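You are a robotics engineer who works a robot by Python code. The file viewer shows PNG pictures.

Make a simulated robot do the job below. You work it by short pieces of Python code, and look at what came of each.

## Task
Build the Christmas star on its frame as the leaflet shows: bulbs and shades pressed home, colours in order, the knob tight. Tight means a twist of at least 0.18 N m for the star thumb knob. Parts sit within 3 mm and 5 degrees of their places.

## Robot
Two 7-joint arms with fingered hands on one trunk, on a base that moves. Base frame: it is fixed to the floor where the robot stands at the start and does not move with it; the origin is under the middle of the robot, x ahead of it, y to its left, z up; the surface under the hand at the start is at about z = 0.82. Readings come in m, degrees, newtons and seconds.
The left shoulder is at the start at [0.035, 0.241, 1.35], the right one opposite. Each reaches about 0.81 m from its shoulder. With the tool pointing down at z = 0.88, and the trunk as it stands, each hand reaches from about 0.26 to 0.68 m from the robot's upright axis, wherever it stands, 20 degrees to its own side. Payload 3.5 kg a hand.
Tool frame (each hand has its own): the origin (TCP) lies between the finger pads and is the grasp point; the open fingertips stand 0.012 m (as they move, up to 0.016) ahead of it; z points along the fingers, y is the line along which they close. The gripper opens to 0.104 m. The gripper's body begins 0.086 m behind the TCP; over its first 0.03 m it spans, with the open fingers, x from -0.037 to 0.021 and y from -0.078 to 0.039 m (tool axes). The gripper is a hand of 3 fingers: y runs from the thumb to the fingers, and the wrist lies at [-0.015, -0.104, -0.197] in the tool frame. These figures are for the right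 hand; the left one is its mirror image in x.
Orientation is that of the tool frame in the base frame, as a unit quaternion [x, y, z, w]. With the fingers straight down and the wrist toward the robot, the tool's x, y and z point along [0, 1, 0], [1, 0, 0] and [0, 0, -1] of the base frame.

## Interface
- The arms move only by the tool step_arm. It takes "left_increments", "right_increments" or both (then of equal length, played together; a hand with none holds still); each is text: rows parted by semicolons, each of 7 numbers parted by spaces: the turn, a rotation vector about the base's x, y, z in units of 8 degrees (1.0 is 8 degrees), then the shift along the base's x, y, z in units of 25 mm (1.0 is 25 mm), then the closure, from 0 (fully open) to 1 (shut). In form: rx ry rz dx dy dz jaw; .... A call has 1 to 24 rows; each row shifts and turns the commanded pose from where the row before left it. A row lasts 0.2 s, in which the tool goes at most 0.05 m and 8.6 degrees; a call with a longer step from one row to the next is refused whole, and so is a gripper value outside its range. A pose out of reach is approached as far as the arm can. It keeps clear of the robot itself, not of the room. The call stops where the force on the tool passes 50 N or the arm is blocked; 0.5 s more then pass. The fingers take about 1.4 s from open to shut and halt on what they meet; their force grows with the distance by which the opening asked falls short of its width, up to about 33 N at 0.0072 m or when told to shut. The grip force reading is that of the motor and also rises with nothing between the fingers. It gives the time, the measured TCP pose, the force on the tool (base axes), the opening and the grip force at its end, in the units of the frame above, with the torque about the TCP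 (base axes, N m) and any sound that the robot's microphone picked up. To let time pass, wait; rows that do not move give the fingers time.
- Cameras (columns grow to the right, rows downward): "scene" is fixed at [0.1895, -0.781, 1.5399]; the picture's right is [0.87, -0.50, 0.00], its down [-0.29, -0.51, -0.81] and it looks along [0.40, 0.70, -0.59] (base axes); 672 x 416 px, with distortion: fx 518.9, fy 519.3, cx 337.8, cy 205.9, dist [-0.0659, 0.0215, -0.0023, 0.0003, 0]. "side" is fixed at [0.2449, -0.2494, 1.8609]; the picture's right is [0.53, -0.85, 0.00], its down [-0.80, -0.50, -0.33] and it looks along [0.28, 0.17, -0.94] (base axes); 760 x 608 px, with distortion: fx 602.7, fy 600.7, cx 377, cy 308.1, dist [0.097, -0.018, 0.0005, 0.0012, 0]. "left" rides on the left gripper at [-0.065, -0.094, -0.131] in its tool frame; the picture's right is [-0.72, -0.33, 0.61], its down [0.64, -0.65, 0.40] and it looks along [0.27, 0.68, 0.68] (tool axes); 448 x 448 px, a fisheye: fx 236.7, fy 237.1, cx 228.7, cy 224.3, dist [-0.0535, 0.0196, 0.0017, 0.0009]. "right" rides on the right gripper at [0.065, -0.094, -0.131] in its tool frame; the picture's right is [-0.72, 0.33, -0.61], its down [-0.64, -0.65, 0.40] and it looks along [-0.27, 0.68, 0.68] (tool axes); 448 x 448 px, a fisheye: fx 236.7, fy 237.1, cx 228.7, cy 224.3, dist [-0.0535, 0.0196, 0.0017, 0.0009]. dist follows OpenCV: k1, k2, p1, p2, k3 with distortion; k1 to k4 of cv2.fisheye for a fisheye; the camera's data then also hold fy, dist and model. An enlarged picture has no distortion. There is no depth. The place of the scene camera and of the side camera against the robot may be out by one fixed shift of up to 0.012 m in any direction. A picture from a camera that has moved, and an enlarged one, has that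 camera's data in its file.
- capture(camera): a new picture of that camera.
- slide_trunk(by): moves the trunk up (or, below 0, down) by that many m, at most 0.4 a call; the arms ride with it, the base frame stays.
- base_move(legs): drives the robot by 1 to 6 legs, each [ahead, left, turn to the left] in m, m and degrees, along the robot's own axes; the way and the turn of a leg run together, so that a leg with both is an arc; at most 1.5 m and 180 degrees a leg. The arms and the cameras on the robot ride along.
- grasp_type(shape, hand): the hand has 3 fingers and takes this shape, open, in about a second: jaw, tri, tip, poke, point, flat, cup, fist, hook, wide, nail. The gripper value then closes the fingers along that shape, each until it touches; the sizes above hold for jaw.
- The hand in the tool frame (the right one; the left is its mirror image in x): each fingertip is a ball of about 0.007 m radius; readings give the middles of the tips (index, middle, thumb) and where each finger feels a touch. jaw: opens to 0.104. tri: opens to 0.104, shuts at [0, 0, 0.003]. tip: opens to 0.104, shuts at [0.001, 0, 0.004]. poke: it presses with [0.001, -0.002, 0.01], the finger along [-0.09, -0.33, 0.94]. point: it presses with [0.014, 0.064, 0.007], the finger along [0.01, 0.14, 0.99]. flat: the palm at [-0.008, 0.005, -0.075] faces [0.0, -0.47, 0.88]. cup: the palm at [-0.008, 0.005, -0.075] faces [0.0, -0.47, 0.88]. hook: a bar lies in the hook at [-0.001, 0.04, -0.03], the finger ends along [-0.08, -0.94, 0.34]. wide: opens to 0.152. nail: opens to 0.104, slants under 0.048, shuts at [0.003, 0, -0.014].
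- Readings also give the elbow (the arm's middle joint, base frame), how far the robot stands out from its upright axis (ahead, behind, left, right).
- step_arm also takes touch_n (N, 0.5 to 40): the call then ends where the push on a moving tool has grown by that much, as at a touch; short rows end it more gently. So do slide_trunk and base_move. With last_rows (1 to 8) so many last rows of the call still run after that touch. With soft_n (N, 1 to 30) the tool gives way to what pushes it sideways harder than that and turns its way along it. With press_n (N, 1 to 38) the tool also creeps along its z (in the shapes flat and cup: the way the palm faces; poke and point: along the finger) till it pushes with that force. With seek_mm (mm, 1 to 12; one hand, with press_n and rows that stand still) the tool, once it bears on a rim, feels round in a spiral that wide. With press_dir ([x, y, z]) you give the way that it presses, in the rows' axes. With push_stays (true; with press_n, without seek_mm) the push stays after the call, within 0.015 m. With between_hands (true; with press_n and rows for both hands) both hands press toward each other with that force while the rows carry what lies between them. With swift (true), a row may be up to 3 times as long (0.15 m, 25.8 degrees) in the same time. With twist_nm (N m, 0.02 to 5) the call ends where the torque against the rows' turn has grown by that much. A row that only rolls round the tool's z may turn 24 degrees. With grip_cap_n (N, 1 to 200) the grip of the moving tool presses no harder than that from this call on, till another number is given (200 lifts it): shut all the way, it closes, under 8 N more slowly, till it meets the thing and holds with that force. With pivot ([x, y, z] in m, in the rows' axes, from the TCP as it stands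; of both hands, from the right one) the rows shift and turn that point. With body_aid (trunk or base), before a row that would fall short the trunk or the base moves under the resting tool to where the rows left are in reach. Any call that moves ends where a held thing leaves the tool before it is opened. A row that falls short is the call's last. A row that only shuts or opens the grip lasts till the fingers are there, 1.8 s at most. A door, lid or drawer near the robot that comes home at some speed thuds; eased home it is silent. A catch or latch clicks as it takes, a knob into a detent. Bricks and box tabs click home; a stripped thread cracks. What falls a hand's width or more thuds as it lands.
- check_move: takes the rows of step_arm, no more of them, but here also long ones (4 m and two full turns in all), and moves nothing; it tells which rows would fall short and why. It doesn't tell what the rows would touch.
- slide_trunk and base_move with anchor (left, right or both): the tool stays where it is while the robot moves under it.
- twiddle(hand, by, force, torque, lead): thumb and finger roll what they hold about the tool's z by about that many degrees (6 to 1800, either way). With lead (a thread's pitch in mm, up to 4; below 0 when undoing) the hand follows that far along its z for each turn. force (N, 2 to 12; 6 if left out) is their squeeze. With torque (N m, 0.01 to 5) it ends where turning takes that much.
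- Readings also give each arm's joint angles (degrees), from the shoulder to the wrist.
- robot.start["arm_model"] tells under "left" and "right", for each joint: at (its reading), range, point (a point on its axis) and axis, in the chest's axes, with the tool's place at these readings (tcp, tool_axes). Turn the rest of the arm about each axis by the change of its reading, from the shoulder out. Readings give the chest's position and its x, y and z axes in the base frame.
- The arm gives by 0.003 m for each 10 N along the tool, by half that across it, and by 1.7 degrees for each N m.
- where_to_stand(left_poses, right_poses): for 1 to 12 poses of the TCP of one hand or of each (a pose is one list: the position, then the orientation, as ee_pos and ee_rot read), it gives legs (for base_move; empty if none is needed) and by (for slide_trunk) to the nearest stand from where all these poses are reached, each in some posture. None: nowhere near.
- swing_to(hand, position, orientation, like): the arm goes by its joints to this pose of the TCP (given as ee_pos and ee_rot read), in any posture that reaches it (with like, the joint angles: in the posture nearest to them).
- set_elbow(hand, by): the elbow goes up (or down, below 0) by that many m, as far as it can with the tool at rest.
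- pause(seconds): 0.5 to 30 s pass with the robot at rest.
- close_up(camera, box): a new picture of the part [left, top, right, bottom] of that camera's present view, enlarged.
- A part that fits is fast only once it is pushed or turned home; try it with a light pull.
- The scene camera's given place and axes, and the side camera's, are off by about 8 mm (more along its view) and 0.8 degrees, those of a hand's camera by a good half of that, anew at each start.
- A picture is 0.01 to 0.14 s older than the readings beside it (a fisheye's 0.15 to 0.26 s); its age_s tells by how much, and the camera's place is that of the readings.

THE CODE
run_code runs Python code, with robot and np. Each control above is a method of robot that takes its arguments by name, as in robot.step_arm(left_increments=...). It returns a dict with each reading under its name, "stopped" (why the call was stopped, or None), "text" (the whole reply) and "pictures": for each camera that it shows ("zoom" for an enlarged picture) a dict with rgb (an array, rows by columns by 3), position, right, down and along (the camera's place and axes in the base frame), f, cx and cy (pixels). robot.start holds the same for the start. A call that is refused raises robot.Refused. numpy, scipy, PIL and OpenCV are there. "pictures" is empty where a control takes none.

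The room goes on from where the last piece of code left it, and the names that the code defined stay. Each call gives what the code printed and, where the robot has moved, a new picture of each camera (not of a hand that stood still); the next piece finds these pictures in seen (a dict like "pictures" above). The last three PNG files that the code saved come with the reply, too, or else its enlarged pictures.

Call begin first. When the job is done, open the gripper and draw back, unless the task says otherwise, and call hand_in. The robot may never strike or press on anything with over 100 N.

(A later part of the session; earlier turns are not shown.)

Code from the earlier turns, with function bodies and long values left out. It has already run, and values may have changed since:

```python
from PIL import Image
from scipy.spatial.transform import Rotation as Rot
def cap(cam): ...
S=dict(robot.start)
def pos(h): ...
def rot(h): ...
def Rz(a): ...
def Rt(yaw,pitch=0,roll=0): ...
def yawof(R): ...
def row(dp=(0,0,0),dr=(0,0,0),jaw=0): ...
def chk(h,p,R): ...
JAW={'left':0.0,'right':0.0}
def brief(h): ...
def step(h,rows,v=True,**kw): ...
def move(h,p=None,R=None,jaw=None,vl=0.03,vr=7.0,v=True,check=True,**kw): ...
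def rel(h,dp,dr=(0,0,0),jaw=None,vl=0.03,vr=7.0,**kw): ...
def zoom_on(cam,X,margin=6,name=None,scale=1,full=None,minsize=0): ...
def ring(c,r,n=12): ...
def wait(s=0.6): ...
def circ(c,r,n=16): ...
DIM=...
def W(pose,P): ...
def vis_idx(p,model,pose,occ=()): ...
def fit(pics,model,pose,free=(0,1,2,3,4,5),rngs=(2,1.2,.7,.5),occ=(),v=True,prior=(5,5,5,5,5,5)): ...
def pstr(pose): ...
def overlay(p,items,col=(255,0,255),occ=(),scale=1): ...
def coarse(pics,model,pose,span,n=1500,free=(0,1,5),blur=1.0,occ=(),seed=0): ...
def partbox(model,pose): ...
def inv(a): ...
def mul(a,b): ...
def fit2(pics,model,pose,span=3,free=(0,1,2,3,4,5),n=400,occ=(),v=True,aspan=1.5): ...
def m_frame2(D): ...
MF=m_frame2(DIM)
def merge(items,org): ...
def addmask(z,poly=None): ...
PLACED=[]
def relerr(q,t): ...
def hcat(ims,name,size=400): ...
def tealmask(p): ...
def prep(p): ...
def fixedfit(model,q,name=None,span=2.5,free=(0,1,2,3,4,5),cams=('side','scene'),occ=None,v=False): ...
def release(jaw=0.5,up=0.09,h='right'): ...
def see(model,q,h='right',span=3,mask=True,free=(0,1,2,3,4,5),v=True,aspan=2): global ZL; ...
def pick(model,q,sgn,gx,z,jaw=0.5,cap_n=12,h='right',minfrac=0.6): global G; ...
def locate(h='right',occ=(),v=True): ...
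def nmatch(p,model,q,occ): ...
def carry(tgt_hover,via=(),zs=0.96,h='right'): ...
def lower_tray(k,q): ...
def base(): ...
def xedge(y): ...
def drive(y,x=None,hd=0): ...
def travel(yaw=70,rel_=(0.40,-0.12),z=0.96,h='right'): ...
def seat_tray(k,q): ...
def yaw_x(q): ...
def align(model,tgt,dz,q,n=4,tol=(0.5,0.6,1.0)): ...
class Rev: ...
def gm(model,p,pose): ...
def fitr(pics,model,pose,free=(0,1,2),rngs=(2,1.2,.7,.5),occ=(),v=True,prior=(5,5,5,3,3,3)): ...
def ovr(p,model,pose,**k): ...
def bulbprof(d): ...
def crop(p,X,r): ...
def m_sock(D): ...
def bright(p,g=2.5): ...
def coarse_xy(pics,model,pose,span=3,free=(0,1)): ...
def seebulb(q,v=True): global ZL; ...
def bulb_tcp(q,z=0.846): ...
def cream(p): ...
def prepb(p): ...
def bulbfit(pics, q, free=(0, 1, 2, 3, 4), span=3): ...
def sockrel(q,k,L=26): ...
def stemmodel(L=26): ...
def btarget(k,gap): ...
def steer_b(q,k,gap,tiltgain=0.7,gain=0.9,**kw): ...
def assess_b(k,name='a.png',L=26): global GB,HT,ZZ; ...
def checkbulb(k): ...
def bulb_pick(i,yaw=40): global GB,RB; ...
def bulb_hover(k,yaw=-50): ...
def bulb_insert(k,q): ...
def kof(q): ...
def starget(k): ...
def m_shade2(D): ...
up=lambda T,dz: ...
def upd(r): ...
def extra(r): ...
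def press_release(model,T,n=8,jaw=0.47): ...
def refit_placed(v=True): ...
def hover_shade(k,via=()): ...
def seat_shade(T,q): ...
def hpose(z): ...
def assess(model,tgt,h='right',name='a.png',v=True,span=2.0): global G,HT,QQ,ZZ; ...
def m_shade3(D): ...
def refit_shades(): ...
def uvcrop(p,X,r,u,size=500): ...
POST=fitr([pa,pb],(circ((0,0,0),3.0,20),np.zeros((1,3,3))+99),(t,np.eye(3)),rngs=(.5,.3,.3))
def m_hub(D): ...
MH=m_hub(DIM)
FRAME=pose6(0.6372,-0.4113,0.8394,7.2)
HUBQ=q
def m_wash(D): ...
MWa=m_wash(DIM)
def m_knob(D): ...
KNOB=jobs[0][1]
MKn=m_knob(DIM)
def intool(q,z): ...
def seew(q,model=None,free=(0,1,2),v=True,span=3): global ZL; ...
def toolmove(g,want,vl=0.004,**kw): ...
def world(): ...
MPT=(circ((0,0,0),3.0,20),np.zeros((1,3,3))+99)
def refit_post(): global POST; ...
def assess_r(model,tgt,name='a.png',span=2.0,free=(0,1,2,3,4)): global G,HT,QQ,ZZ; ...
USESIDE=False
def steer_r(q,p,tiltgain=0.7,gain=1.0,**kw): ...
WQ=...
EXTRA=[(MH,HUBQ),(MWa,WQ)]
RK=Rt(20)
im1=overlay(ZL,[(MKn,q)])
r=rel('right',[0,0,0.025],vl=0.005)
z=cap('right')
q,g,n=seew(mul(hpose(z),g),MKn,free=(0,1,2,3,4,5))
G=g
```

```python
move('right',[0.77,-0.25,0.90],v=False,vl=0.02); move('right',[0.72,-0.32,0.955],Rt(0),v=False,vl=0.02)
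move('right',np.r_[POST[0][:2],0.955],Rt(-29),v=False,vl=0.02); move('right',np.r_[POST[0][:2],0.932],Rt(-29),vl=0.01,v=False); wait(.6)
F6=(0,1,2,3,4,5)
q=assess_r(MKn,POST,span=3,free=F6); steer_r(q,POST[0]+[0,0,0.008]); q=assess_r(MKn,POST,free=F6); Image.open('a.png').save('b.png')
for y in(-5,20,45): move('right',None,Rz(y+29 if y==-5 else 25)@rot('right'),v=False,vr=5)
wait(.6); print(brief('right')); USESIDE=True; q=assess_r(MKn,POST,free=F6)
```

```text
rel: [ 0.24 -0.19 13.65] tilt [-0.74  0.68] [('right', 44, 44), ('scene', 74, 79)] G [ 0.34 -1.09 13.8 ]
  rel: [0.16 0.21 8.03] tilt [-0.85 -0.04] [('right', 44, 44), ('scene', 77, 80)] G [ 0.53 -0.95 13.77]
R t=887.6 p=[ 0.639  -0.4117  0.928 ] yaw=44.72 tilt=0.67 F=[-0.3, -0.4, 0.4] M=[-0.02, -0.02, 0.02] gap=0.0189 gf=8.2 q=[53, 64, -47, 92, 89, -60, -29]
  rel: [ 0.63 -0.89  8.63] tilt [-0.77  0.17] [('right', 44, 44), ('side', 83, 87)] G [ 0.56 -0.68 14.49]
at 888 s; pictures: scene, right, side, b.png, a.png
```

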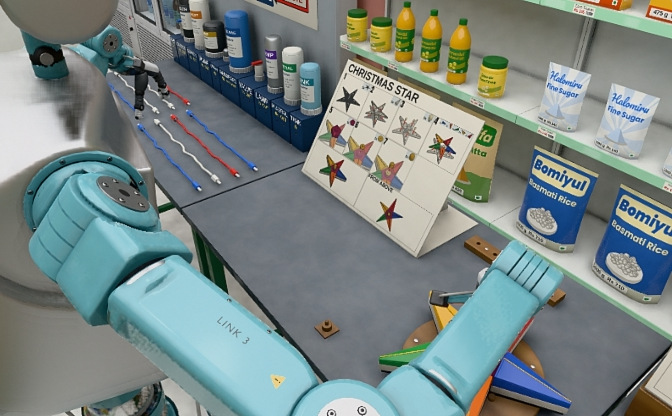

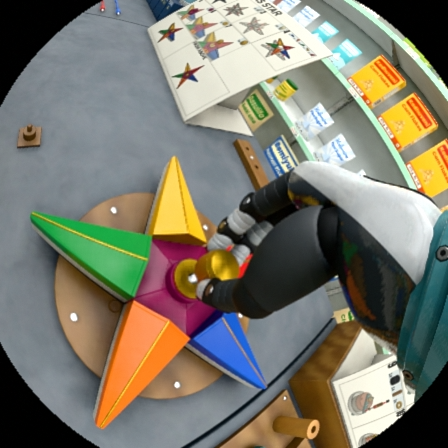

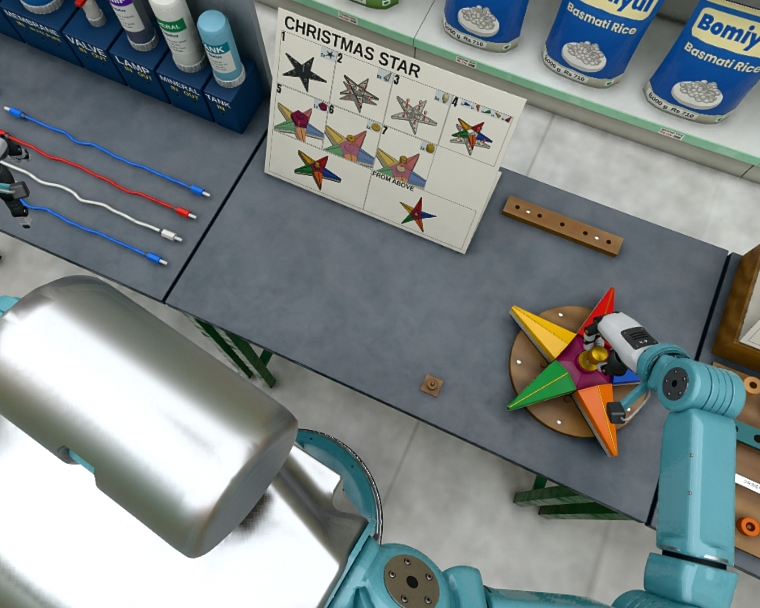

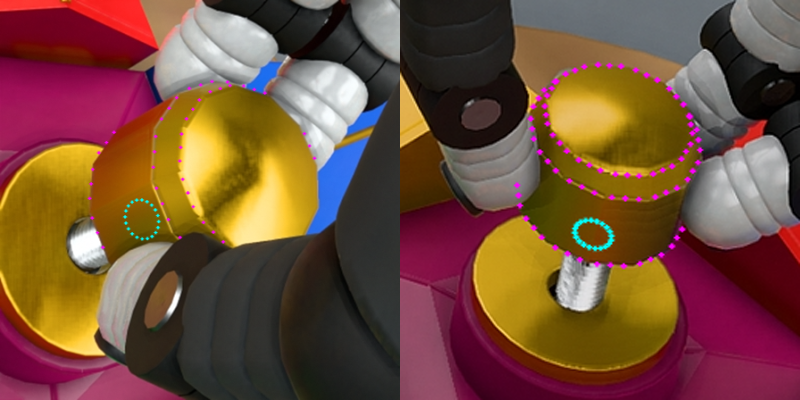

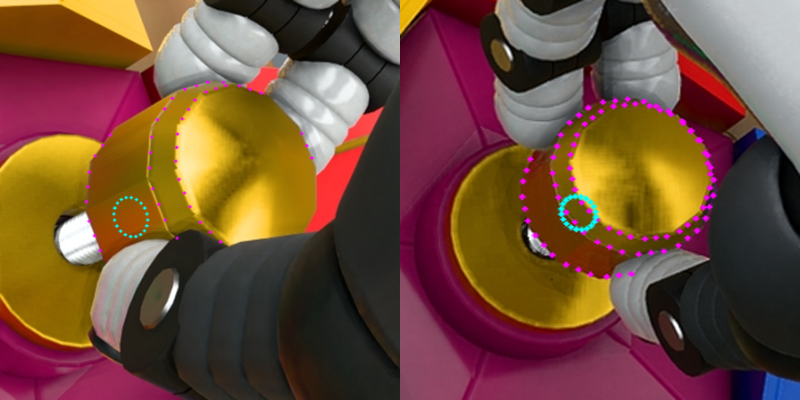

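```python
steer_r(q,POST[0]+[0,0,0.003],gain=0.8,vl=0.004); q=assess_r(MKn,POST,free=F6)
if np.hypot(*(q[0]-POST[0])[:2])>0.0007: steer_r(q,POST[0]+[0,0,0.002],gain=0.6,tiltgain=0,vl=0.004); q=assess_r(MKn,POST,free=F6)
r=rel('right',[0,0,-0.014],vl=0.0012,touch_n=2.5); wait(.6); print(S['right_mean force'],S['right_moment']); q=assess_r(MKn,POST,free=F6)
```

```text
rel: [ 0.38 -1.38  2.5 ] tilt [0.44 0.34] [('right', 43, 44), ('side', 84, 90)] G [ 0.19 -0.72 14.38]
  rel: [0.03 0.05 2.25] tilt [0.19 0.11] [('right', 43, 44), ('side', 82, 90)] G [ 0.22 -0.51 14.61]
R t=893.5 p=[ 0.6376 -0.4101  0.9071] yaw=45.23 tilt=0.99 F=[0.2, -0.7, 1.3] M=[0.05, -0.04, -0.03] gap=0.0170 gf=12.7 q=[52, 63, -48, 90, 89, -58, -30]
    stopped in row 13 (right hand): the force on the tool changed by as much as was asked; the commanded pose now lies on the row's line, as far along as the tool got ['right_touch: [[0.0079, 0.009, 0.0037], [-0.005, 0.0121, 0.0101], [-0.0001, -0.0141, 0.0009]]']
[-0.27, -1.25, 0.81] [0.05, -0.07, -0.01]
  rel: [  0.19   0.3  -10.09] tilt [-0.79 -0.67] [('right', 42, 44), ('side', 81, 90)] G [ 0.18 -0.47 14.56]
at 894 s; pictures: scene, right, side, a.png
```

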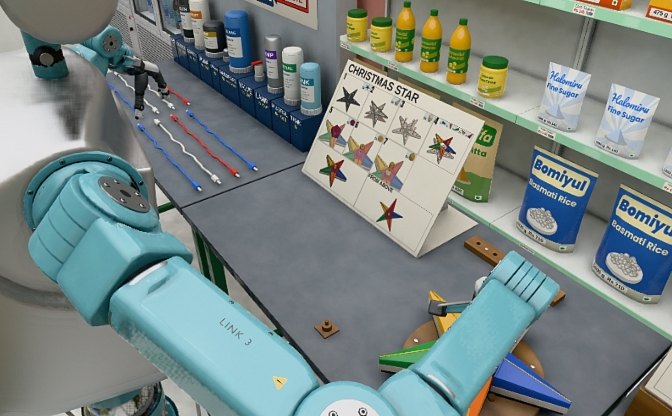

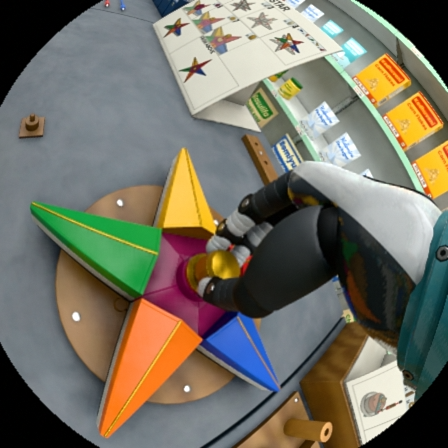

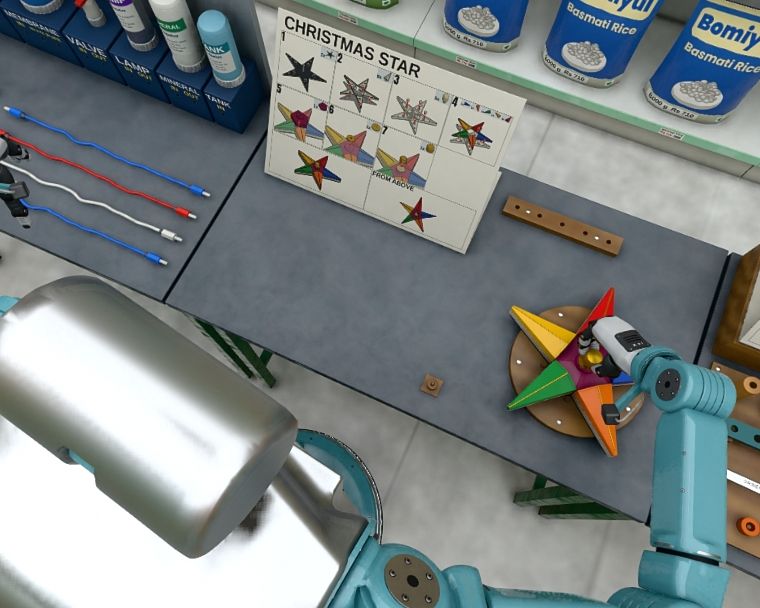

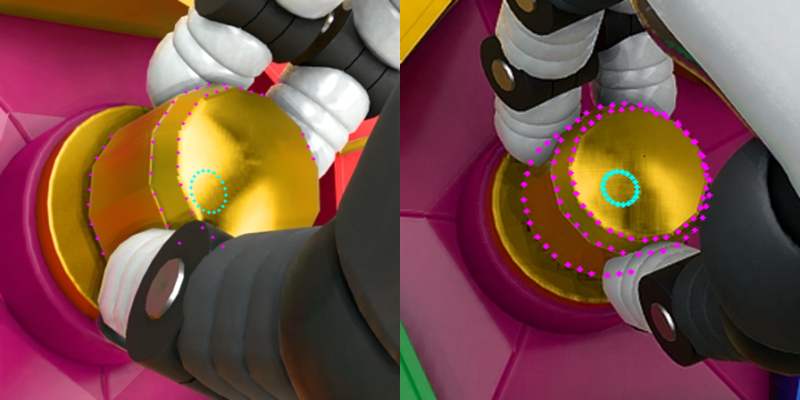

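```python
brief('right')
print([k for k in S.keys()])
print(JAW)
```

```text
['stopped', 'text', 't', 'left_ee_pos', 'left_ee_rot', 'left_wrist_force', 'left_moment', 'left_finger_gap', 'left_grasp_force', 'left_shape', 'left_fingertips', 'left_joint angles', 'left_elbow', 'right_ee_pos', 'right_ee_rot', 'right_wrist_force', 'right_moment', 'right_finger_gap', 'right_grasp_force', 'right_shape', 'right_fingertips', 'right_joint angles', 'right_elbow', 'trunk travel left (down, up)', 'robot x, y, heading', 'stands out', 'chest position', 'chest axes', 'pictures', 'arm_model', "left joints allow a turn about the tool's z of", "right joints allow a turn about the tool's z of", 'left_mean force', 'right_mean force', 'right_touch', 'stopped in row 8 (right hand)', 'stopped in row 7 (right hand)', 'stopped in row 11 (right hand)', 'stopped in row 10 (right hand)', 'heard', 'stopped in row 5 (right hand)', 'stopped in row 13 (right hand)']
{'left': 0.0, 'right': 1.0}
at 894 s; pictures: none, as the robot has not moved
```

```python
r=wait(.6)
print(r['text'])
print(brief('right'))
q=assess_r(MKn,POST,free=(0,1,2,3,4,5))
print(q, HT)
```

```text
t: 894.6
left_ee_pos: [0.3765, 0.4892, 0.9909]
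left_ee_rot: [0.385, 0.923, 0.001, 0.0]
left_wrist_force: [0.0, -0.5, -0.1]
left_mean force: [-0.01, 0.03, -0.33]
left_moment: [0.03, 0.02, 0.04]
left_finger_gap: 0.1037
left_grasp_force: 0.0
left_shape: jaw
left_fingertips: [[-0.006, 0.058, 0.004], [0.0103, 0.0595, 0.0035], [0.0004, -0.0586, 0.0019]]
left_joint angles: [-10.2, 31.0, 63.9, 136.2, 36.6, -109.4, 17.7]
left_elbow: [0.1277, 0.3531, 0.9725]
right_ee_pos: [0.6376, -0.4101, 0.9072]
right_ee_rot: [0.381, 0.925, -0.005, -0.007]
right_wrist_force: [-0.8, -1.4, 0.9]
right_mean force: [-0.73, -1.04, 0.6]
right_moment: [0.02, -0.07, -0.04]
right_finger_gap: 0.017
right_grasp_force: 12.1
right_shape: tri
right_fingertips: [[0.0095, 0.0125, 0.004], [-0.0088, 0.0147, 0.0041], [0.0012, -0.0182, 0.003]]
right_touch: [[0.0088, 0.0101, 0.0041], [-0.005, 0.0121, 0.0101], [0.0004, -0.0153, 0.0018]]
right_joint angles: [51.8, 63.2, -47.9, 90.5, 89.0, -58.3, -30.1]
right_elbow: [0.304, -0.5616, 1.1159]
trunk travel left (down, up): [-0.308, 0.446]
robot x, y, heading: [0.1219, -0.0612, -0.1]
stands out: [0.567, 0.24, 0.619, 0.57]
chest position: [0.1648, -0.0623, 1.2137]
chest axes: [[0.9927, -0.002, -0.121], [0.002, 1.0, 0.0001], [0.121, -0.0003, 0.9927]]
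R t=894.6 p=[ 0.6376 -0.4101  0.9072] yaw=45.23 tilt=0.99 F=[-0.8, -1.4, 0.9] M=[0.02, -0.07, -0.04] gap=0.0170 gf=12.1 q=[52, 63, -48, 90, 89, -58, -30]
  rel: [  0.1    0.27 -10.03] tilt [-0.7  -0.59] [('right', 41, 44), ('side', 81, 90)] G [ 0.21 -0.58 14.5 ]
(array([ 0.6373, -0.411 ,  0.8941]), array([[ 0.5676, -0.8232, -0.0122],
       [ 0.8232,  0.5677, -0.0103],
       [ 0.0154, -0.0042,  0.9999]])) (array([ 0.6381, -0.4107,  0.9086]), array([[-0.7089,  0.7052, -0.0147],
       [ 0.7053,  0.7089, -0.0041],
       [ 0.0075, -0.0133, -0.9999]]))
at 895 s; pictures: scene, side, a.png
```

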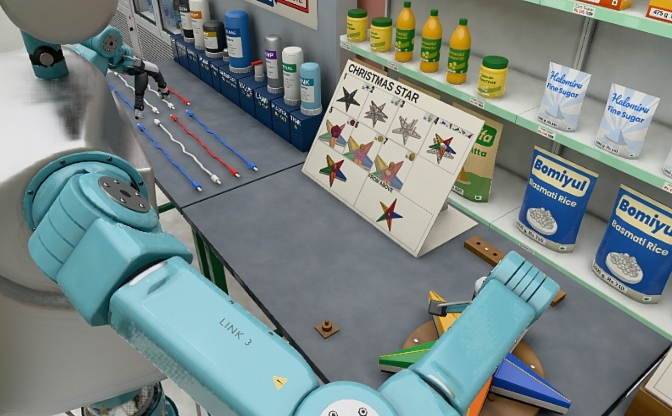

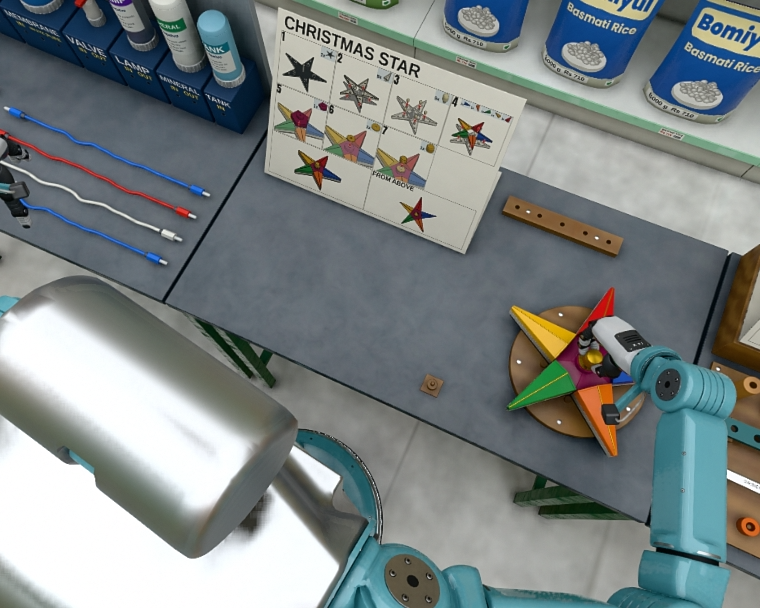

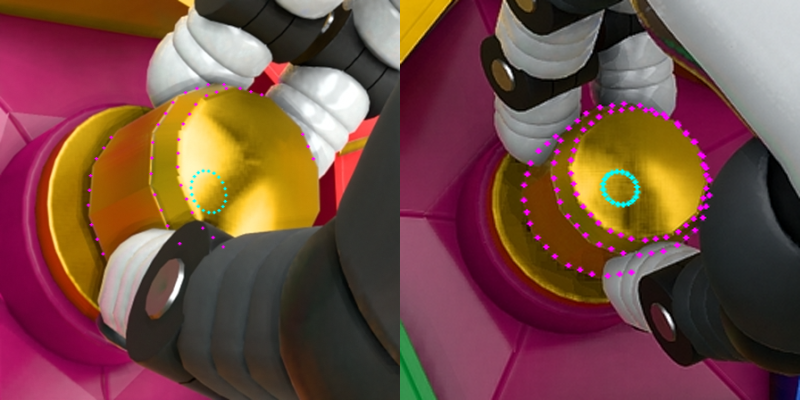

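```python
piv=(rot('right')@G[0])
print(piv)
rows=[row(dr=(0,0,-6),jaw=1) for _ in range(15)]
r=step('right',rows,press_n=3,twist_nm=0.15,pivot=[float(x) for x in piv])
print(r['text'][:600])
wait(.6); print(brief('right'), S['right_mean force'])
USESIDE=False
q=assess_r(MKn,POST,free=(0,1,2,3,4,5))
```

```text
[-0.0008 -0.0003 -0.0145]
R t=898.0 p=[ 0.6371 -0.411   0.9083] yaw=-45.07 tilt=1.06 F=[-0.6, -1.3, 2.6] M=[-0.07, -0.01, 0.0] gap=0.0174 gf=11.7 q=[48, 51, -46, 108, 27, -97, 83]
    None ['right_touch: [[0.0081, 0.011, 0.0047], [-0.0048, 0.0111, 0.0101], [0.0006, -0.0139, 0.0016]]']
t: 898.0
left_ee_pos: [0.3764, 0.4894, 0.9908]
left_ee_rot: [0.385, 0.923, 0.001, 0.0]
left_wrist_force: [0.7, -0.4, -0.3]
left_moment: [-0.02, -0.01, 0.03]
left_finger_gap: 0.1037
left_grasp_force: 0.1
left_shape: jaw
left_fingertips: [[-0.006, 0.058, 0.004], [0.0103, 0.0595, 0.0035], [0.0004, -0.0586, 0.0019]]
left_joint angles: [-10.2, 31.0, 63.9, 136.2, 36.6, -109.4, 17.7]
left_elbow: [0.1277, 0.3531, 0.9725]
right_ee_pos: [0.6371, -0.411, 0.9083]
right_ee_rot: [0.924, 0.382, 0.002, -0.009]
right_wrist_force: [-0.6, -1.3, 2.6]
right_moment: [-0.07, -0.01, 0.0]
right_finger_gap: 0.0174
righ
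R t=898.6 p=[ 0.6371 -0.411   0.9083] yaw=-45.07 tilt=1.04 F=[-1.0, -1.7, 2.9] M=[-0.07, -0.02, 0.0] gap=0.0174 gf=12.1 q=[48, 51, -46, 108, 27, -97, 83] [-0.93, -1.5, 2.57]
  rel: [ 0.28  0.21 -9.74] tilt [-1.42 -0.08] [('right', 39, 42), ('scene', 76, 79)] G [ 1.02 -0.09 13.31]
at 899 s; pictures: scene, right, side, a.png
```

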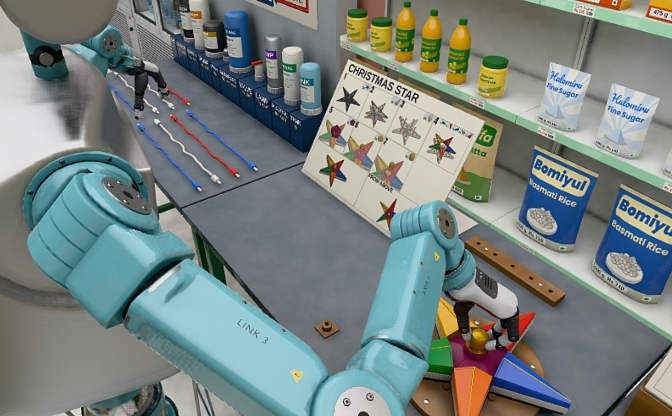

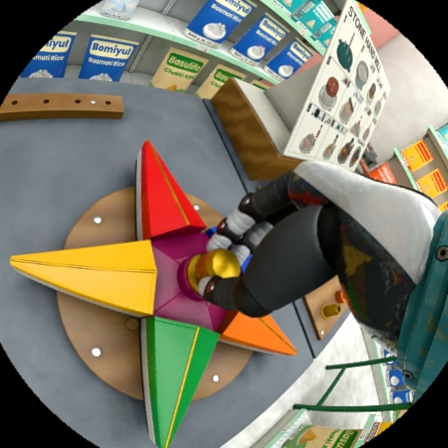

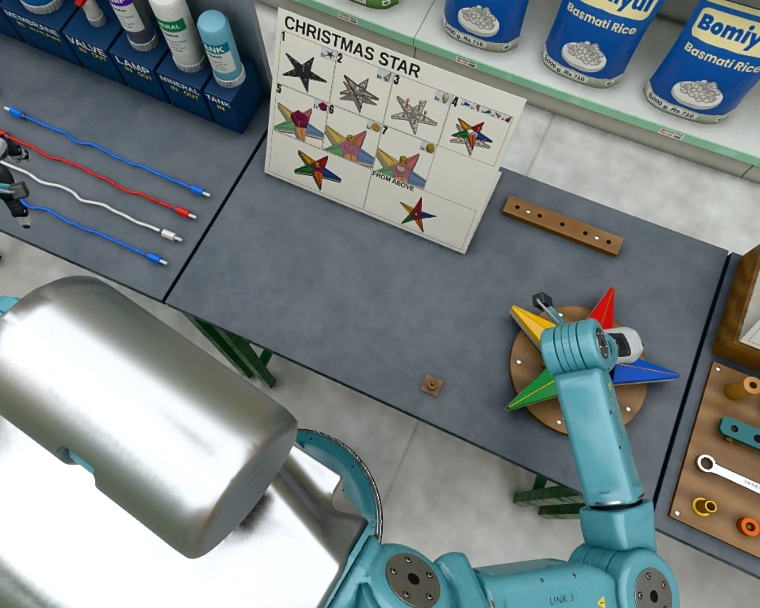

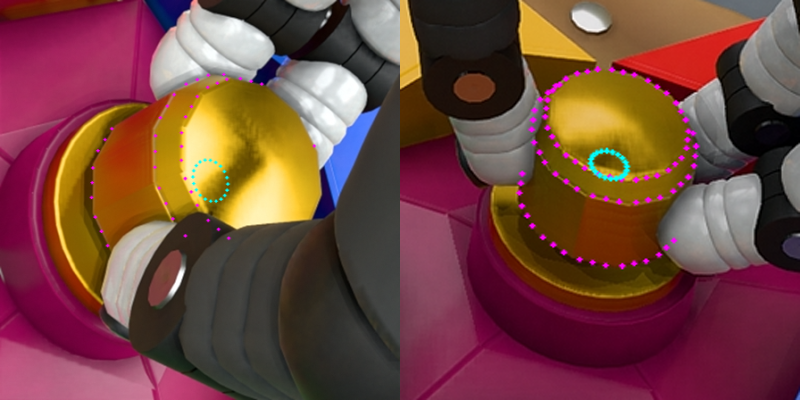

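```python
r=step('right',[row(jaw=0.66)]*2)
wait(.6); print(brief('right'),S['right_fingertips'])
qk=QQ
def knobfit(q,cams=('scene',),free=(0,1,2),name='a.png',hand_cam=True):
    occ=[(world(),FRAME)]
    zs=[tealmask(zoom_on(c,partbox(MKn,q),8)) for c in cams]
    zs=[p for p in zs if len(vis_idx(p,MKn,q,occ))>25]
    q=coarse(zs,MKn,q,1.5,300,free=(2,),blur=0.5,occ=occ)
    q=fit(zs,MKn,q,free,rngs=(1.0,.6,.4),v=False,occ=occ)
    print('  knob rel:',((q[0]-POST[0])*1000).round(2),'tilt',np.degrees(q[1][:2,2]).round(2),[(p['cam'],nmatch(p,MKn,q,occ),len(vis_idx(p,MKn,q,occ))) for p in zs])
    if name: hcat([crop({**p,'rgb':overlay(p,[(MKn,q)],occ=occ)},q[0],130) for p in zs]+[crop(p,q[0],130) for p in zs],name,400)
    return q
q0=(np.array([POST[0][0],POST[0][1],qk[0][2]]),np.eye(3))
qq=knobfit(q0,free=(2,))
```

```text
R t=900.0 p=[ 0.6369 -0.4107  0.9054] yaw=-45.07 tilt=1.04 F=[-0.6, 0.2, 0.0] M=[-0.01, -0.01, 0.01] gap=0.0360 gf=0.1 q=[48, 51, -47, 108, 27, -97, 83]
    None ['right_mean force: [-0.11, -0.28, 1.17]']
R t=900.6 p=[ 0.6369 -0.4108  0.9055] yaw=-45.07 tilt=1.04 F=[0.2, -0.5, 0.4] M=[0.01, -0.04, 0.01] gap=0.0362 gf=0.2 q=[48, 51, -47, 108, 27, -97, 83] [[0.0092, 0.0256, 0.0032], [-0.0095, 0.0251, 0.0038], [0.0003, -0.0263, 0.0033]]
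  knob rel: [ 0.    0.   -9.54] tilt [0. 0.] [('scene', 78, 79)]
at 901 s; pictures: scene, right, side, a.png
```

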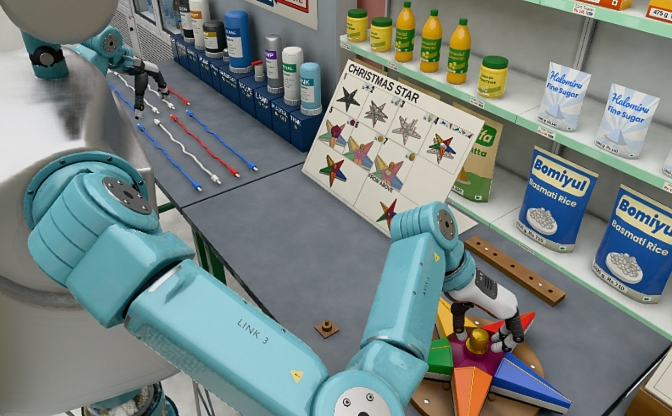

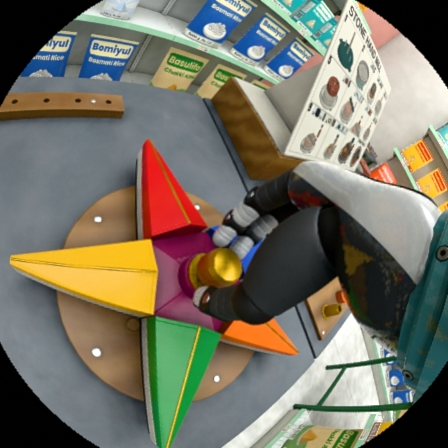

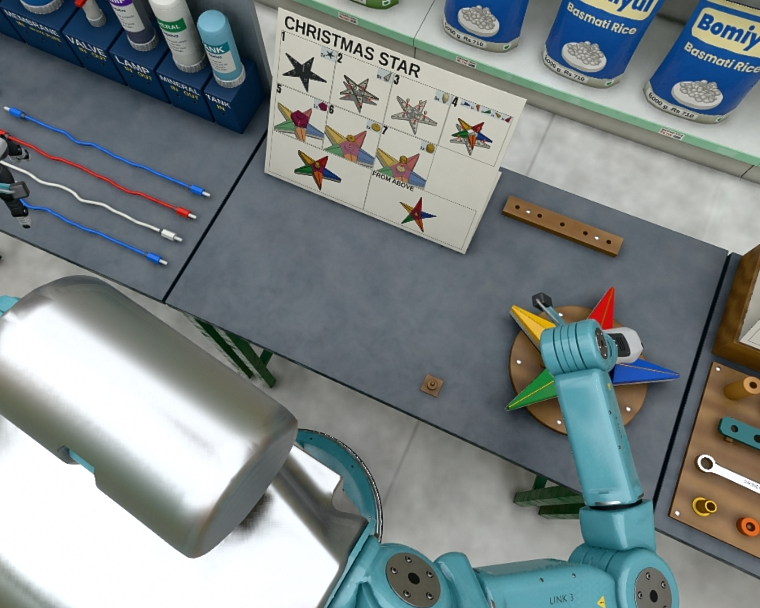

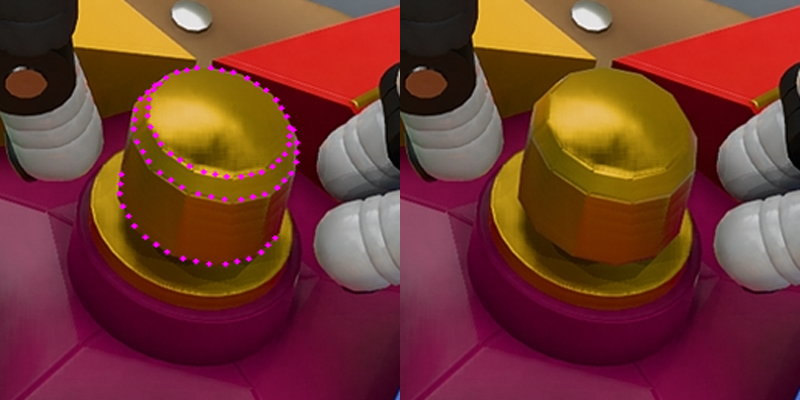

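```python
TURN=[90]
def stroke(ang=90,tw=0.15,press=3,capn=12,dz=0.0,v=True):
    y0=yawof(rot('right'))
    back=45-y0
    n=int(np.ceil(abs(back)/7.6))
    r=step('right',[row(dp=(0,0,dz/n),dr=(0,0,back/n),jaw=0.66)]*n+[row(jaw=0.66)],v=False)
    if r['stopped']: return r
    r=step('right',[row(jaw=1)]*2,v=False,grip_cap_n=capn)
    print('  grip',brief('right'))
    n=int(np.ceil(ang/6))
    y0=yawof(rot('right'))
    r=step('right',[row(dr=(0,0,-ang/n),jaw=1)]*n,v=False,press_n=press,twist_nm=tw)
    TURN.append(y0-yawof(rot('right')))
    print('  turn',brief('right'),r['stopped'])
    if r['stopped'] : return r
    step('right',[row(jaw=0.66)]*2,v=False)
    wait(.6)
    return r
for i in range(2):
    r=stroke()
    if r['stopped']: break
    print(sum(TURN)); qq=knobfit(qq,free=(2,))
```

```text
grip R t=905.2 p=[ 0.6368 -0.4105  0.9051] yaw=45.34 tilt=0.77 F=[-0.6, 0.2, 1.3] M=[0.01, 0.03, -0.05] gap=0.0215 gf=11.6 q=[51, 63, -47, 90, 89, -58, -31]
  turn R t=908.7 p=[ 0.6373 -0.4119  0.905 ] yaw=-44.97 tilt=1.20 F=[-0.5, -0.2, 3.6] M=[-0.02, -0.02, -0.02] gap=0.0201 gf=11.9 q=[47, 50, -46, 108, 26, -96, 83] None
180.3014366954584
  knob rel: [ 0.    0.   -9.88] tilt [0. 0.] [('scene', 79, 79)]
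  grip R t=914.9 p=[ 0.6367 -0.412   0.9029] yaw=45.19 tilt=1.13 F=[-1.1, -1.6, -0.9] M=[0.03, 0.01, 0.03] gap=0.0222 gf=12.2 q=[49, 62, -45, 90, 88, -59, -31]
  turn R t=918.3 p=[ 0.6381 -0.4112  0.9029] yaw=-44.97 tilt=0.98 F=[-0.5, 0.7, 3.8] M=[0.0, 0.02, 0.05] gap=0.0220 gf=12.2 q=[45, 49, -43, 108, 24, -97, 81] None
270.45820089780295
  knob rel: [  0.     0.   -10.35] tilt [0. 0.] [('scene', 79, 79)]
at 920 s; pictures: scene, right, side, a.png
```

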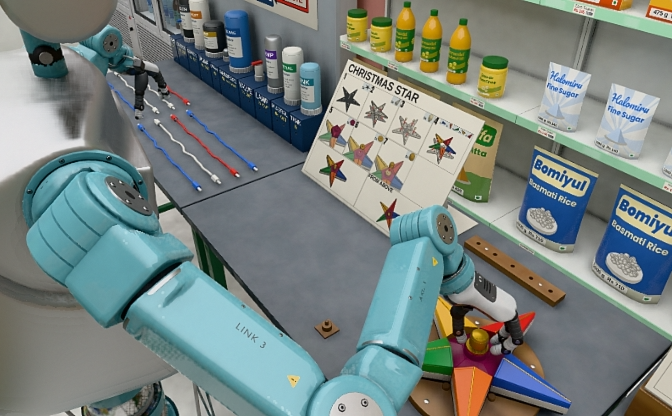

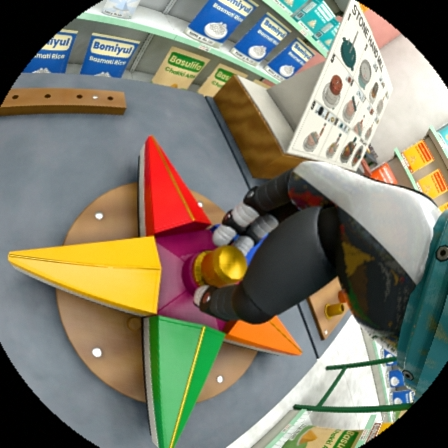

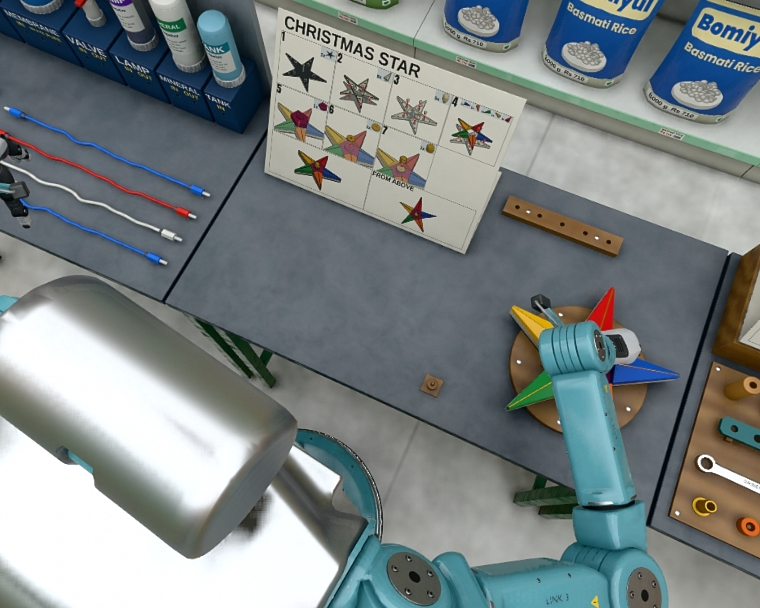

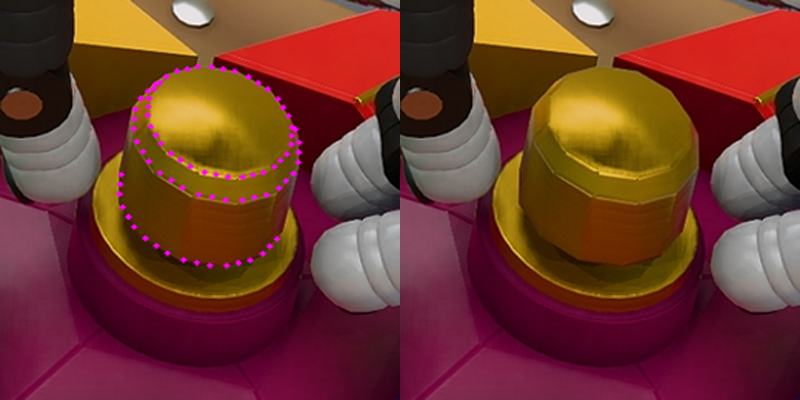

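```python
def stroke(ang=90,tw=0.15,press=2,capn=12,v=True,dpr=6,up=0.0140):
    y0=yawof(rot('right'))
    back=45-y0
    tgt=np.array([0.6372,-0.4110,qq[0][2]+up])
    d=tgt-pos('right'); d[:2]*=0.5
    n=max(2,int(np.ceil(abs(back)/7.6)))
    r=step('right',[row(dp=(0,0,d[2]),jaw=0.66)]+[row(dp=(d[0]/n,d[1]/n,0),dr=(0,0,back/n),jaw=0.66)]*n+[row(jaw=0.66)],v=False)
    if r['stopped']: return r
    r=step('right',[row(jaw=1)]*2,v=False,grip_cap_n=capn)
    print('  grip',brief('right'))
    n=int(np.ceil(ang/dpr))
    y0=yawof(rot('right'))
    kw=dict(press_n=press) if press else {}
    r=step('right',[row(dr=(0,0,-ang/n),jaw=1)]*n,v=False,twist_nm=tw,**kw)
    TURN.append(y0-yawof(rot('right')))
    print('  turn',brief('right'),r['stopped'])
    if r['stopped'] : return r
    step('right',[row(jaw=0.66)]*2,v=False)
    wait(.6)
    return r
print(brief('right'))
for i in range(4):
    r=stroke()
    if r['stopped']: break
    print(sum(TURN)); qq=knobfit(qq,free=(2,))
```

```text
R t=920.3 p=[ 0.637  -0.4111  0.8996] yaw=-44.97 tilt=1.04 F=[-0.1, 0.2, -0.1] M=[0.02, -0.02, 0.0] gap=0.0366 gf=0.0 q=[45, 49, -43, 108, 24, -97, 81]
  grip R t=925.1 p=[ 0.6371 -0.4104  0.9089] yaw=44.83 tilt=1.06 F=[0.4, 0.4, 0.3] M=[-0.02, 0.0, -0.02] gap=0.0204 gf=8.4 q=[48, 61, -42, 90, 86, -61, -30]
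  turn R t=928.5 p=[ 0.639  -0.4114  0.9078] yaw=-44.96 tilt=1.49 F=[1.3, -0.7, 2.3] M=[-0.04, -0.02, 0.03] gap=0.0178 gf=12.5 q=[44, 48, -41, 108, 24, -98, 80] None
360.2462129997969
  knob rel: [  0.     0.   -11.48] tilt [0. 0.] [('scene', 43, 79)]
  grip R t=934.5 p=[ 0.6369 -0.4103  0.9061] yaw=44.72 tilt=1.18 F=[-0.6, 0.0, 0.1] M=[0.01, -0.03, 0.01] gap=0.0204 gf=8.6 q=[46, 61, -40, 90, 86, -61, -30]
  turn R t=938.0 p=[ 0.6378 -0.4117  0.9053] yaw=-45.33 tilt=1.02 F=[-0.3, -2.0, 0.8] M=[-0.02, 0.02, 0.03] gap=0.0183 gf=11.8 q=[43, 47, -39, 108, 22, -99, 79] None
450.2970022371195
  knob rel: [  0.     0.   -11.93] tilt [0. 0.] [('scene', 42, 79)]
  grip R t=944.5 p=[ 0.6383 -0.4103  0.9074] yaw=45.19 tilt=0.99 F=[0.6, 1.2, 0.7] M=[0.04, -0.02, 0.0] gap=0.0199 gf=8.3 q=[46, 60, -38, 90, 85, -62, -31]
  turn R t=947.9 p=[ 0.638  -0.4105  0.9046] yaw=-45.33 tilt=1.17 F=[-1.1, -2.2, 2.9] M=[-0.02, -0.03, 0.06] gap=0.0202 gf=12.2 q=[42, 46, -38, 108, 22, -99, 78] None
540.8121505261201
  knob rel: [  0.     0.   -12.11] tilt [0. 0.] [('scene', 40, 79)]
  grip R t=954.4 p=[ 0.6387 -0.4104  0.9062] yaw=45.19 tilt=0.81 F=[-0.7, 1.0, 0.7] M=[0.05, -0.01, 0.01] gap=0.0220 gf=8.6 q=[45, 59, -37, 90, 84, -63, -31]
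  turn R t=957.9 p=[ 0.6373 -0.4133  0.906 ] yaw=-45.18 tilt=1.06 F=[-2.9, -2.3, 2.3] M=[-0.06, -0.01, 0.02] gap=0.0196 gf=12.2 q=[41, 46, -36, 108, 21, -100, 77] None
631.1768140363371
  knob rel: [  0.     0.   -12.63] tilt [0. 0.] [('scene', 46, 79)]
at 960 s; pictures: scene, right, side, a.png
```

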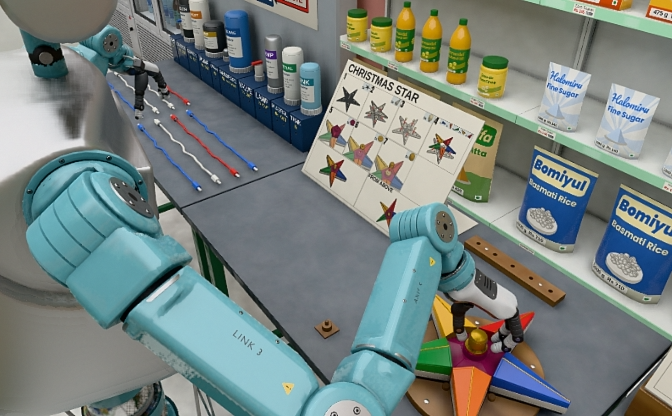

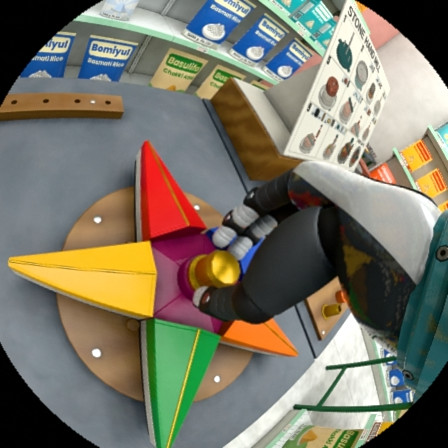

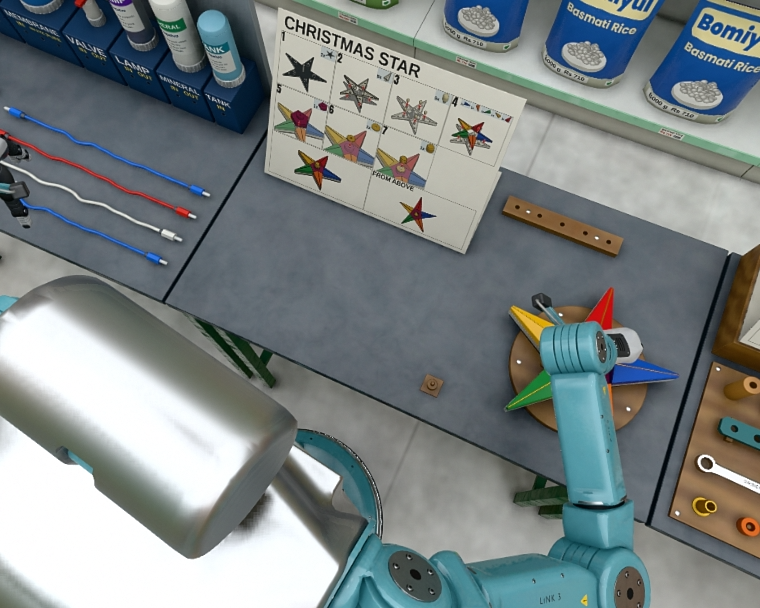

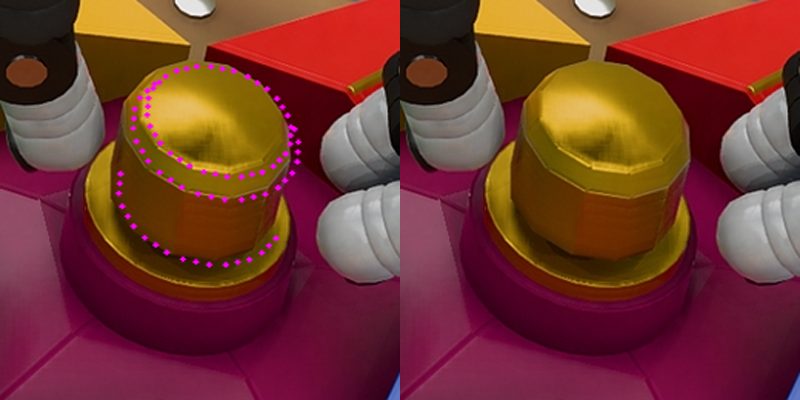

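```python
print(WQ, type(MKn), type(MWa))
try: print(MKn.keys())
except Exception as e: print(len(MKn), [np.shape(x) for x in MKn])
```

```text
(array([ 0.6365, -0.4107,  0.8899]), array([[ 0.9999, -0.0097, -0.0038],
       [ 0.0097,  0.9999, -0.0068],
       [ 0.0038,  0.0067,  1.    ]])) <class 'tuple'> <class 'tuple'>
2 [(108, 6), (88, 3, 3)]
at 960 s; pictures: none, as the robot has not moved
```

```python
print(np.unique(np.round(np.c_[np.hypot(MKn[0][:,0],MKn[0][:,1]),MKn[0][:,2]],1),axis=0))
print(np.unique(np.round(np.c_[np.hypot(MWa[0][:,0],MWa[0][:,1]),MWa[0][:,2]],1),axis=0))
wq=(np.array([0.6365,-0.4107,0.8899]),np.eye(3))
def gapfit(name='a.png',cam='scene'):
    global wq,qq
    z=tealmask(zoom_on(cam,ring(wq[0]+[0,0,0.008],0.03),0))
    k=(np.array([wq[0][0],wq[0][1],qq[0][2]]),np.eye(3))
    w=coarse([z],MWa,wq,2.5,300,free=(0,1),blur=.4,occ=[(MKn,k)])
    k=(np.array([w[0][0],w[0][1],qq[0][2]]),np.eye(3))
    w=fit([z],MWa,w,(0,1),rngs=(.7,.5,.3),occ=[(MKn,k)],v=False)
    k=(np.array([w[0][0],w[0][1],qq[0][2]]),np.eye(3))
    k=coarse([z],MKn,k,1.5,200,free=(2,),blur=.4)
    k=fit([z],MKn,k,(2,),rngs=(.7,.5,.3),v=False)
    wq=w; qq=k
    print('  washer',(w[0]*1000).round(2),nmatch(z,MWa,w,[(MKn,k)]),len(vis_idx(z,MWa,w,[(MKn,k)])),'gap %.2f'%((k[0][2]-w[0][2])*1000),nmatch(z,MKn,k,[]),len(vis_idx(z,MKn,k,[])))
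    if name: hcat([crop({**z,'rgb':overlay(z,[(MKn,k),(MWa,w)],occ=[(MKn,k)])},k[0],130),crop(z,k[0],130)],name,500)
gapfit()
```

```text
[[11.6 20.1]
 [11.8 20.1]
 [13.4  0. ]
 [13.4 16.5]
 [13.5  0. ]
 [13.5 16.5]]
[[ 4.7  0. ]
 [16.8 -3.8]
 [16.8  0. ]]
  washer [ 635.41 -410.28  889.9 ] 58 59 gap 2.77 71 79
at 960 s; pictures: a.png
```

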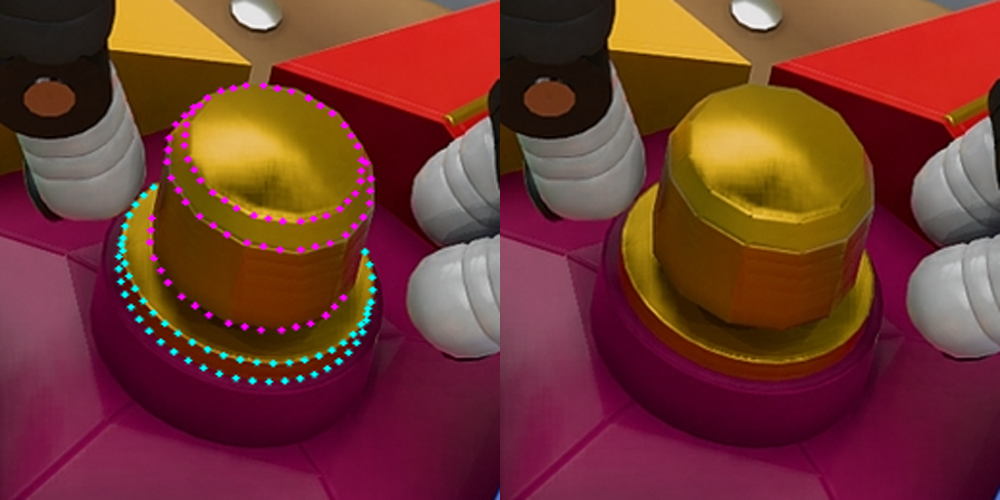

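```python
for i in range(4):
    r=stroke()
    if r['stopped']: break
    print(sum(TURN)); gapfit()
```

```text
grip R t=964.6 p=[ 0.6381 -0.4094  0.9035] yaw=45.34 tilt=1.28 F=[0.2, -0.4, 0.3] M=[0.01, 0.02, 0.04] gap=0.0204 gf=8.1 q=[44, 59, -36, 90, 84, -64, -31]
  turn R t=968.0 p=[ 0.6378 -0.4116  0.9028] yaw=-44.71 tilt=1.13 F=[-2.3, -2.5, 2.0] M=[-0.03, -0.02, 0.04] gap=0.0188 gf=11.8 q=[40, 45, -35, 108, 20, -99, 76] None
721.2277845922135
  washer [ 635.79 -410.49  889.9 ] 57 59 gap 2.79 77 79
  grip R t=974.7 p=[ 0.6367 -0.4092  0.9067] yaw=45.19 tilt=0.90 F=[0.1, -1.0, 0.1] M=[0.0, -0.01, 0.02] gap=0.0230 gf=8.0 q=[43, 58, -34, 90, 83, -65, -31]
  turn R t=978.2 p=[ 0.6362 -0.4116  0.9085] yaw=-45.22 tilt=1.02 F=[-0.6, -5.0, 2.1] M=[-0.03, -0.03, 0.06] gap=0.0193 gf=12.0 q=[40, 44, -34, 108, 19, -100, 75] None
811.6370063995269
  washer [ 635.81 -410.5   889.9 ] 58 59 gap 2.49 79 79
  grip R t=985.4 p=[ 0.6384 -0.4099  0.9038] yaw=45.34 tilt=1.02 F=[-0.9, -0.9, -0.7] M=[0.05, 0.03, -0.01] gap=0.0200 gf=11.4 q=[43, 57, -33, 90, 82, -65, -32]
  turn R t=988.8 p=[ 0.6376 -0.4112  0.9037] yaw=-44.30 tilt=1.42 F=[-3.8, -4.4, 2.0] M=[-0.02, 0.0, 0.01] gap=0.0178 gf=11.9 q=[39, 44, -33, 108, 19, -100, 74] None
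901.2767876874077
  washer [ 636.02 -410.51  889.9 ] 58 59 gap 2.15 78 79
  grip R t=996.2 p=[ 0.6398 -0.4076  0.9046] yaw=44.72 tilt=0.92 F=[1.4, 1.3, 0.7] M=[0.02, -0.01, 0.0] gap=0.0147 gf=8.3 q=[42, 57, -32, 90, 81, -65, -30]
  turn R t=999.6 p=[ 0.6387 -0.4124  0.9039] yaw=-45.84 tilt=1.09 F=[-1.5, -7.8, 1.5] M=[-0.05, -0.02, 0.06] gap=0.0154 gf=12.0 q=[39, 42, -32, 108, 18, -101, 74] None
991.8356148643677
  washer [ 635.73 -410.51  889.9 ] 58 59 gap 1.89 77 79
at 1003 s; pictures: scene, side, a.png
```

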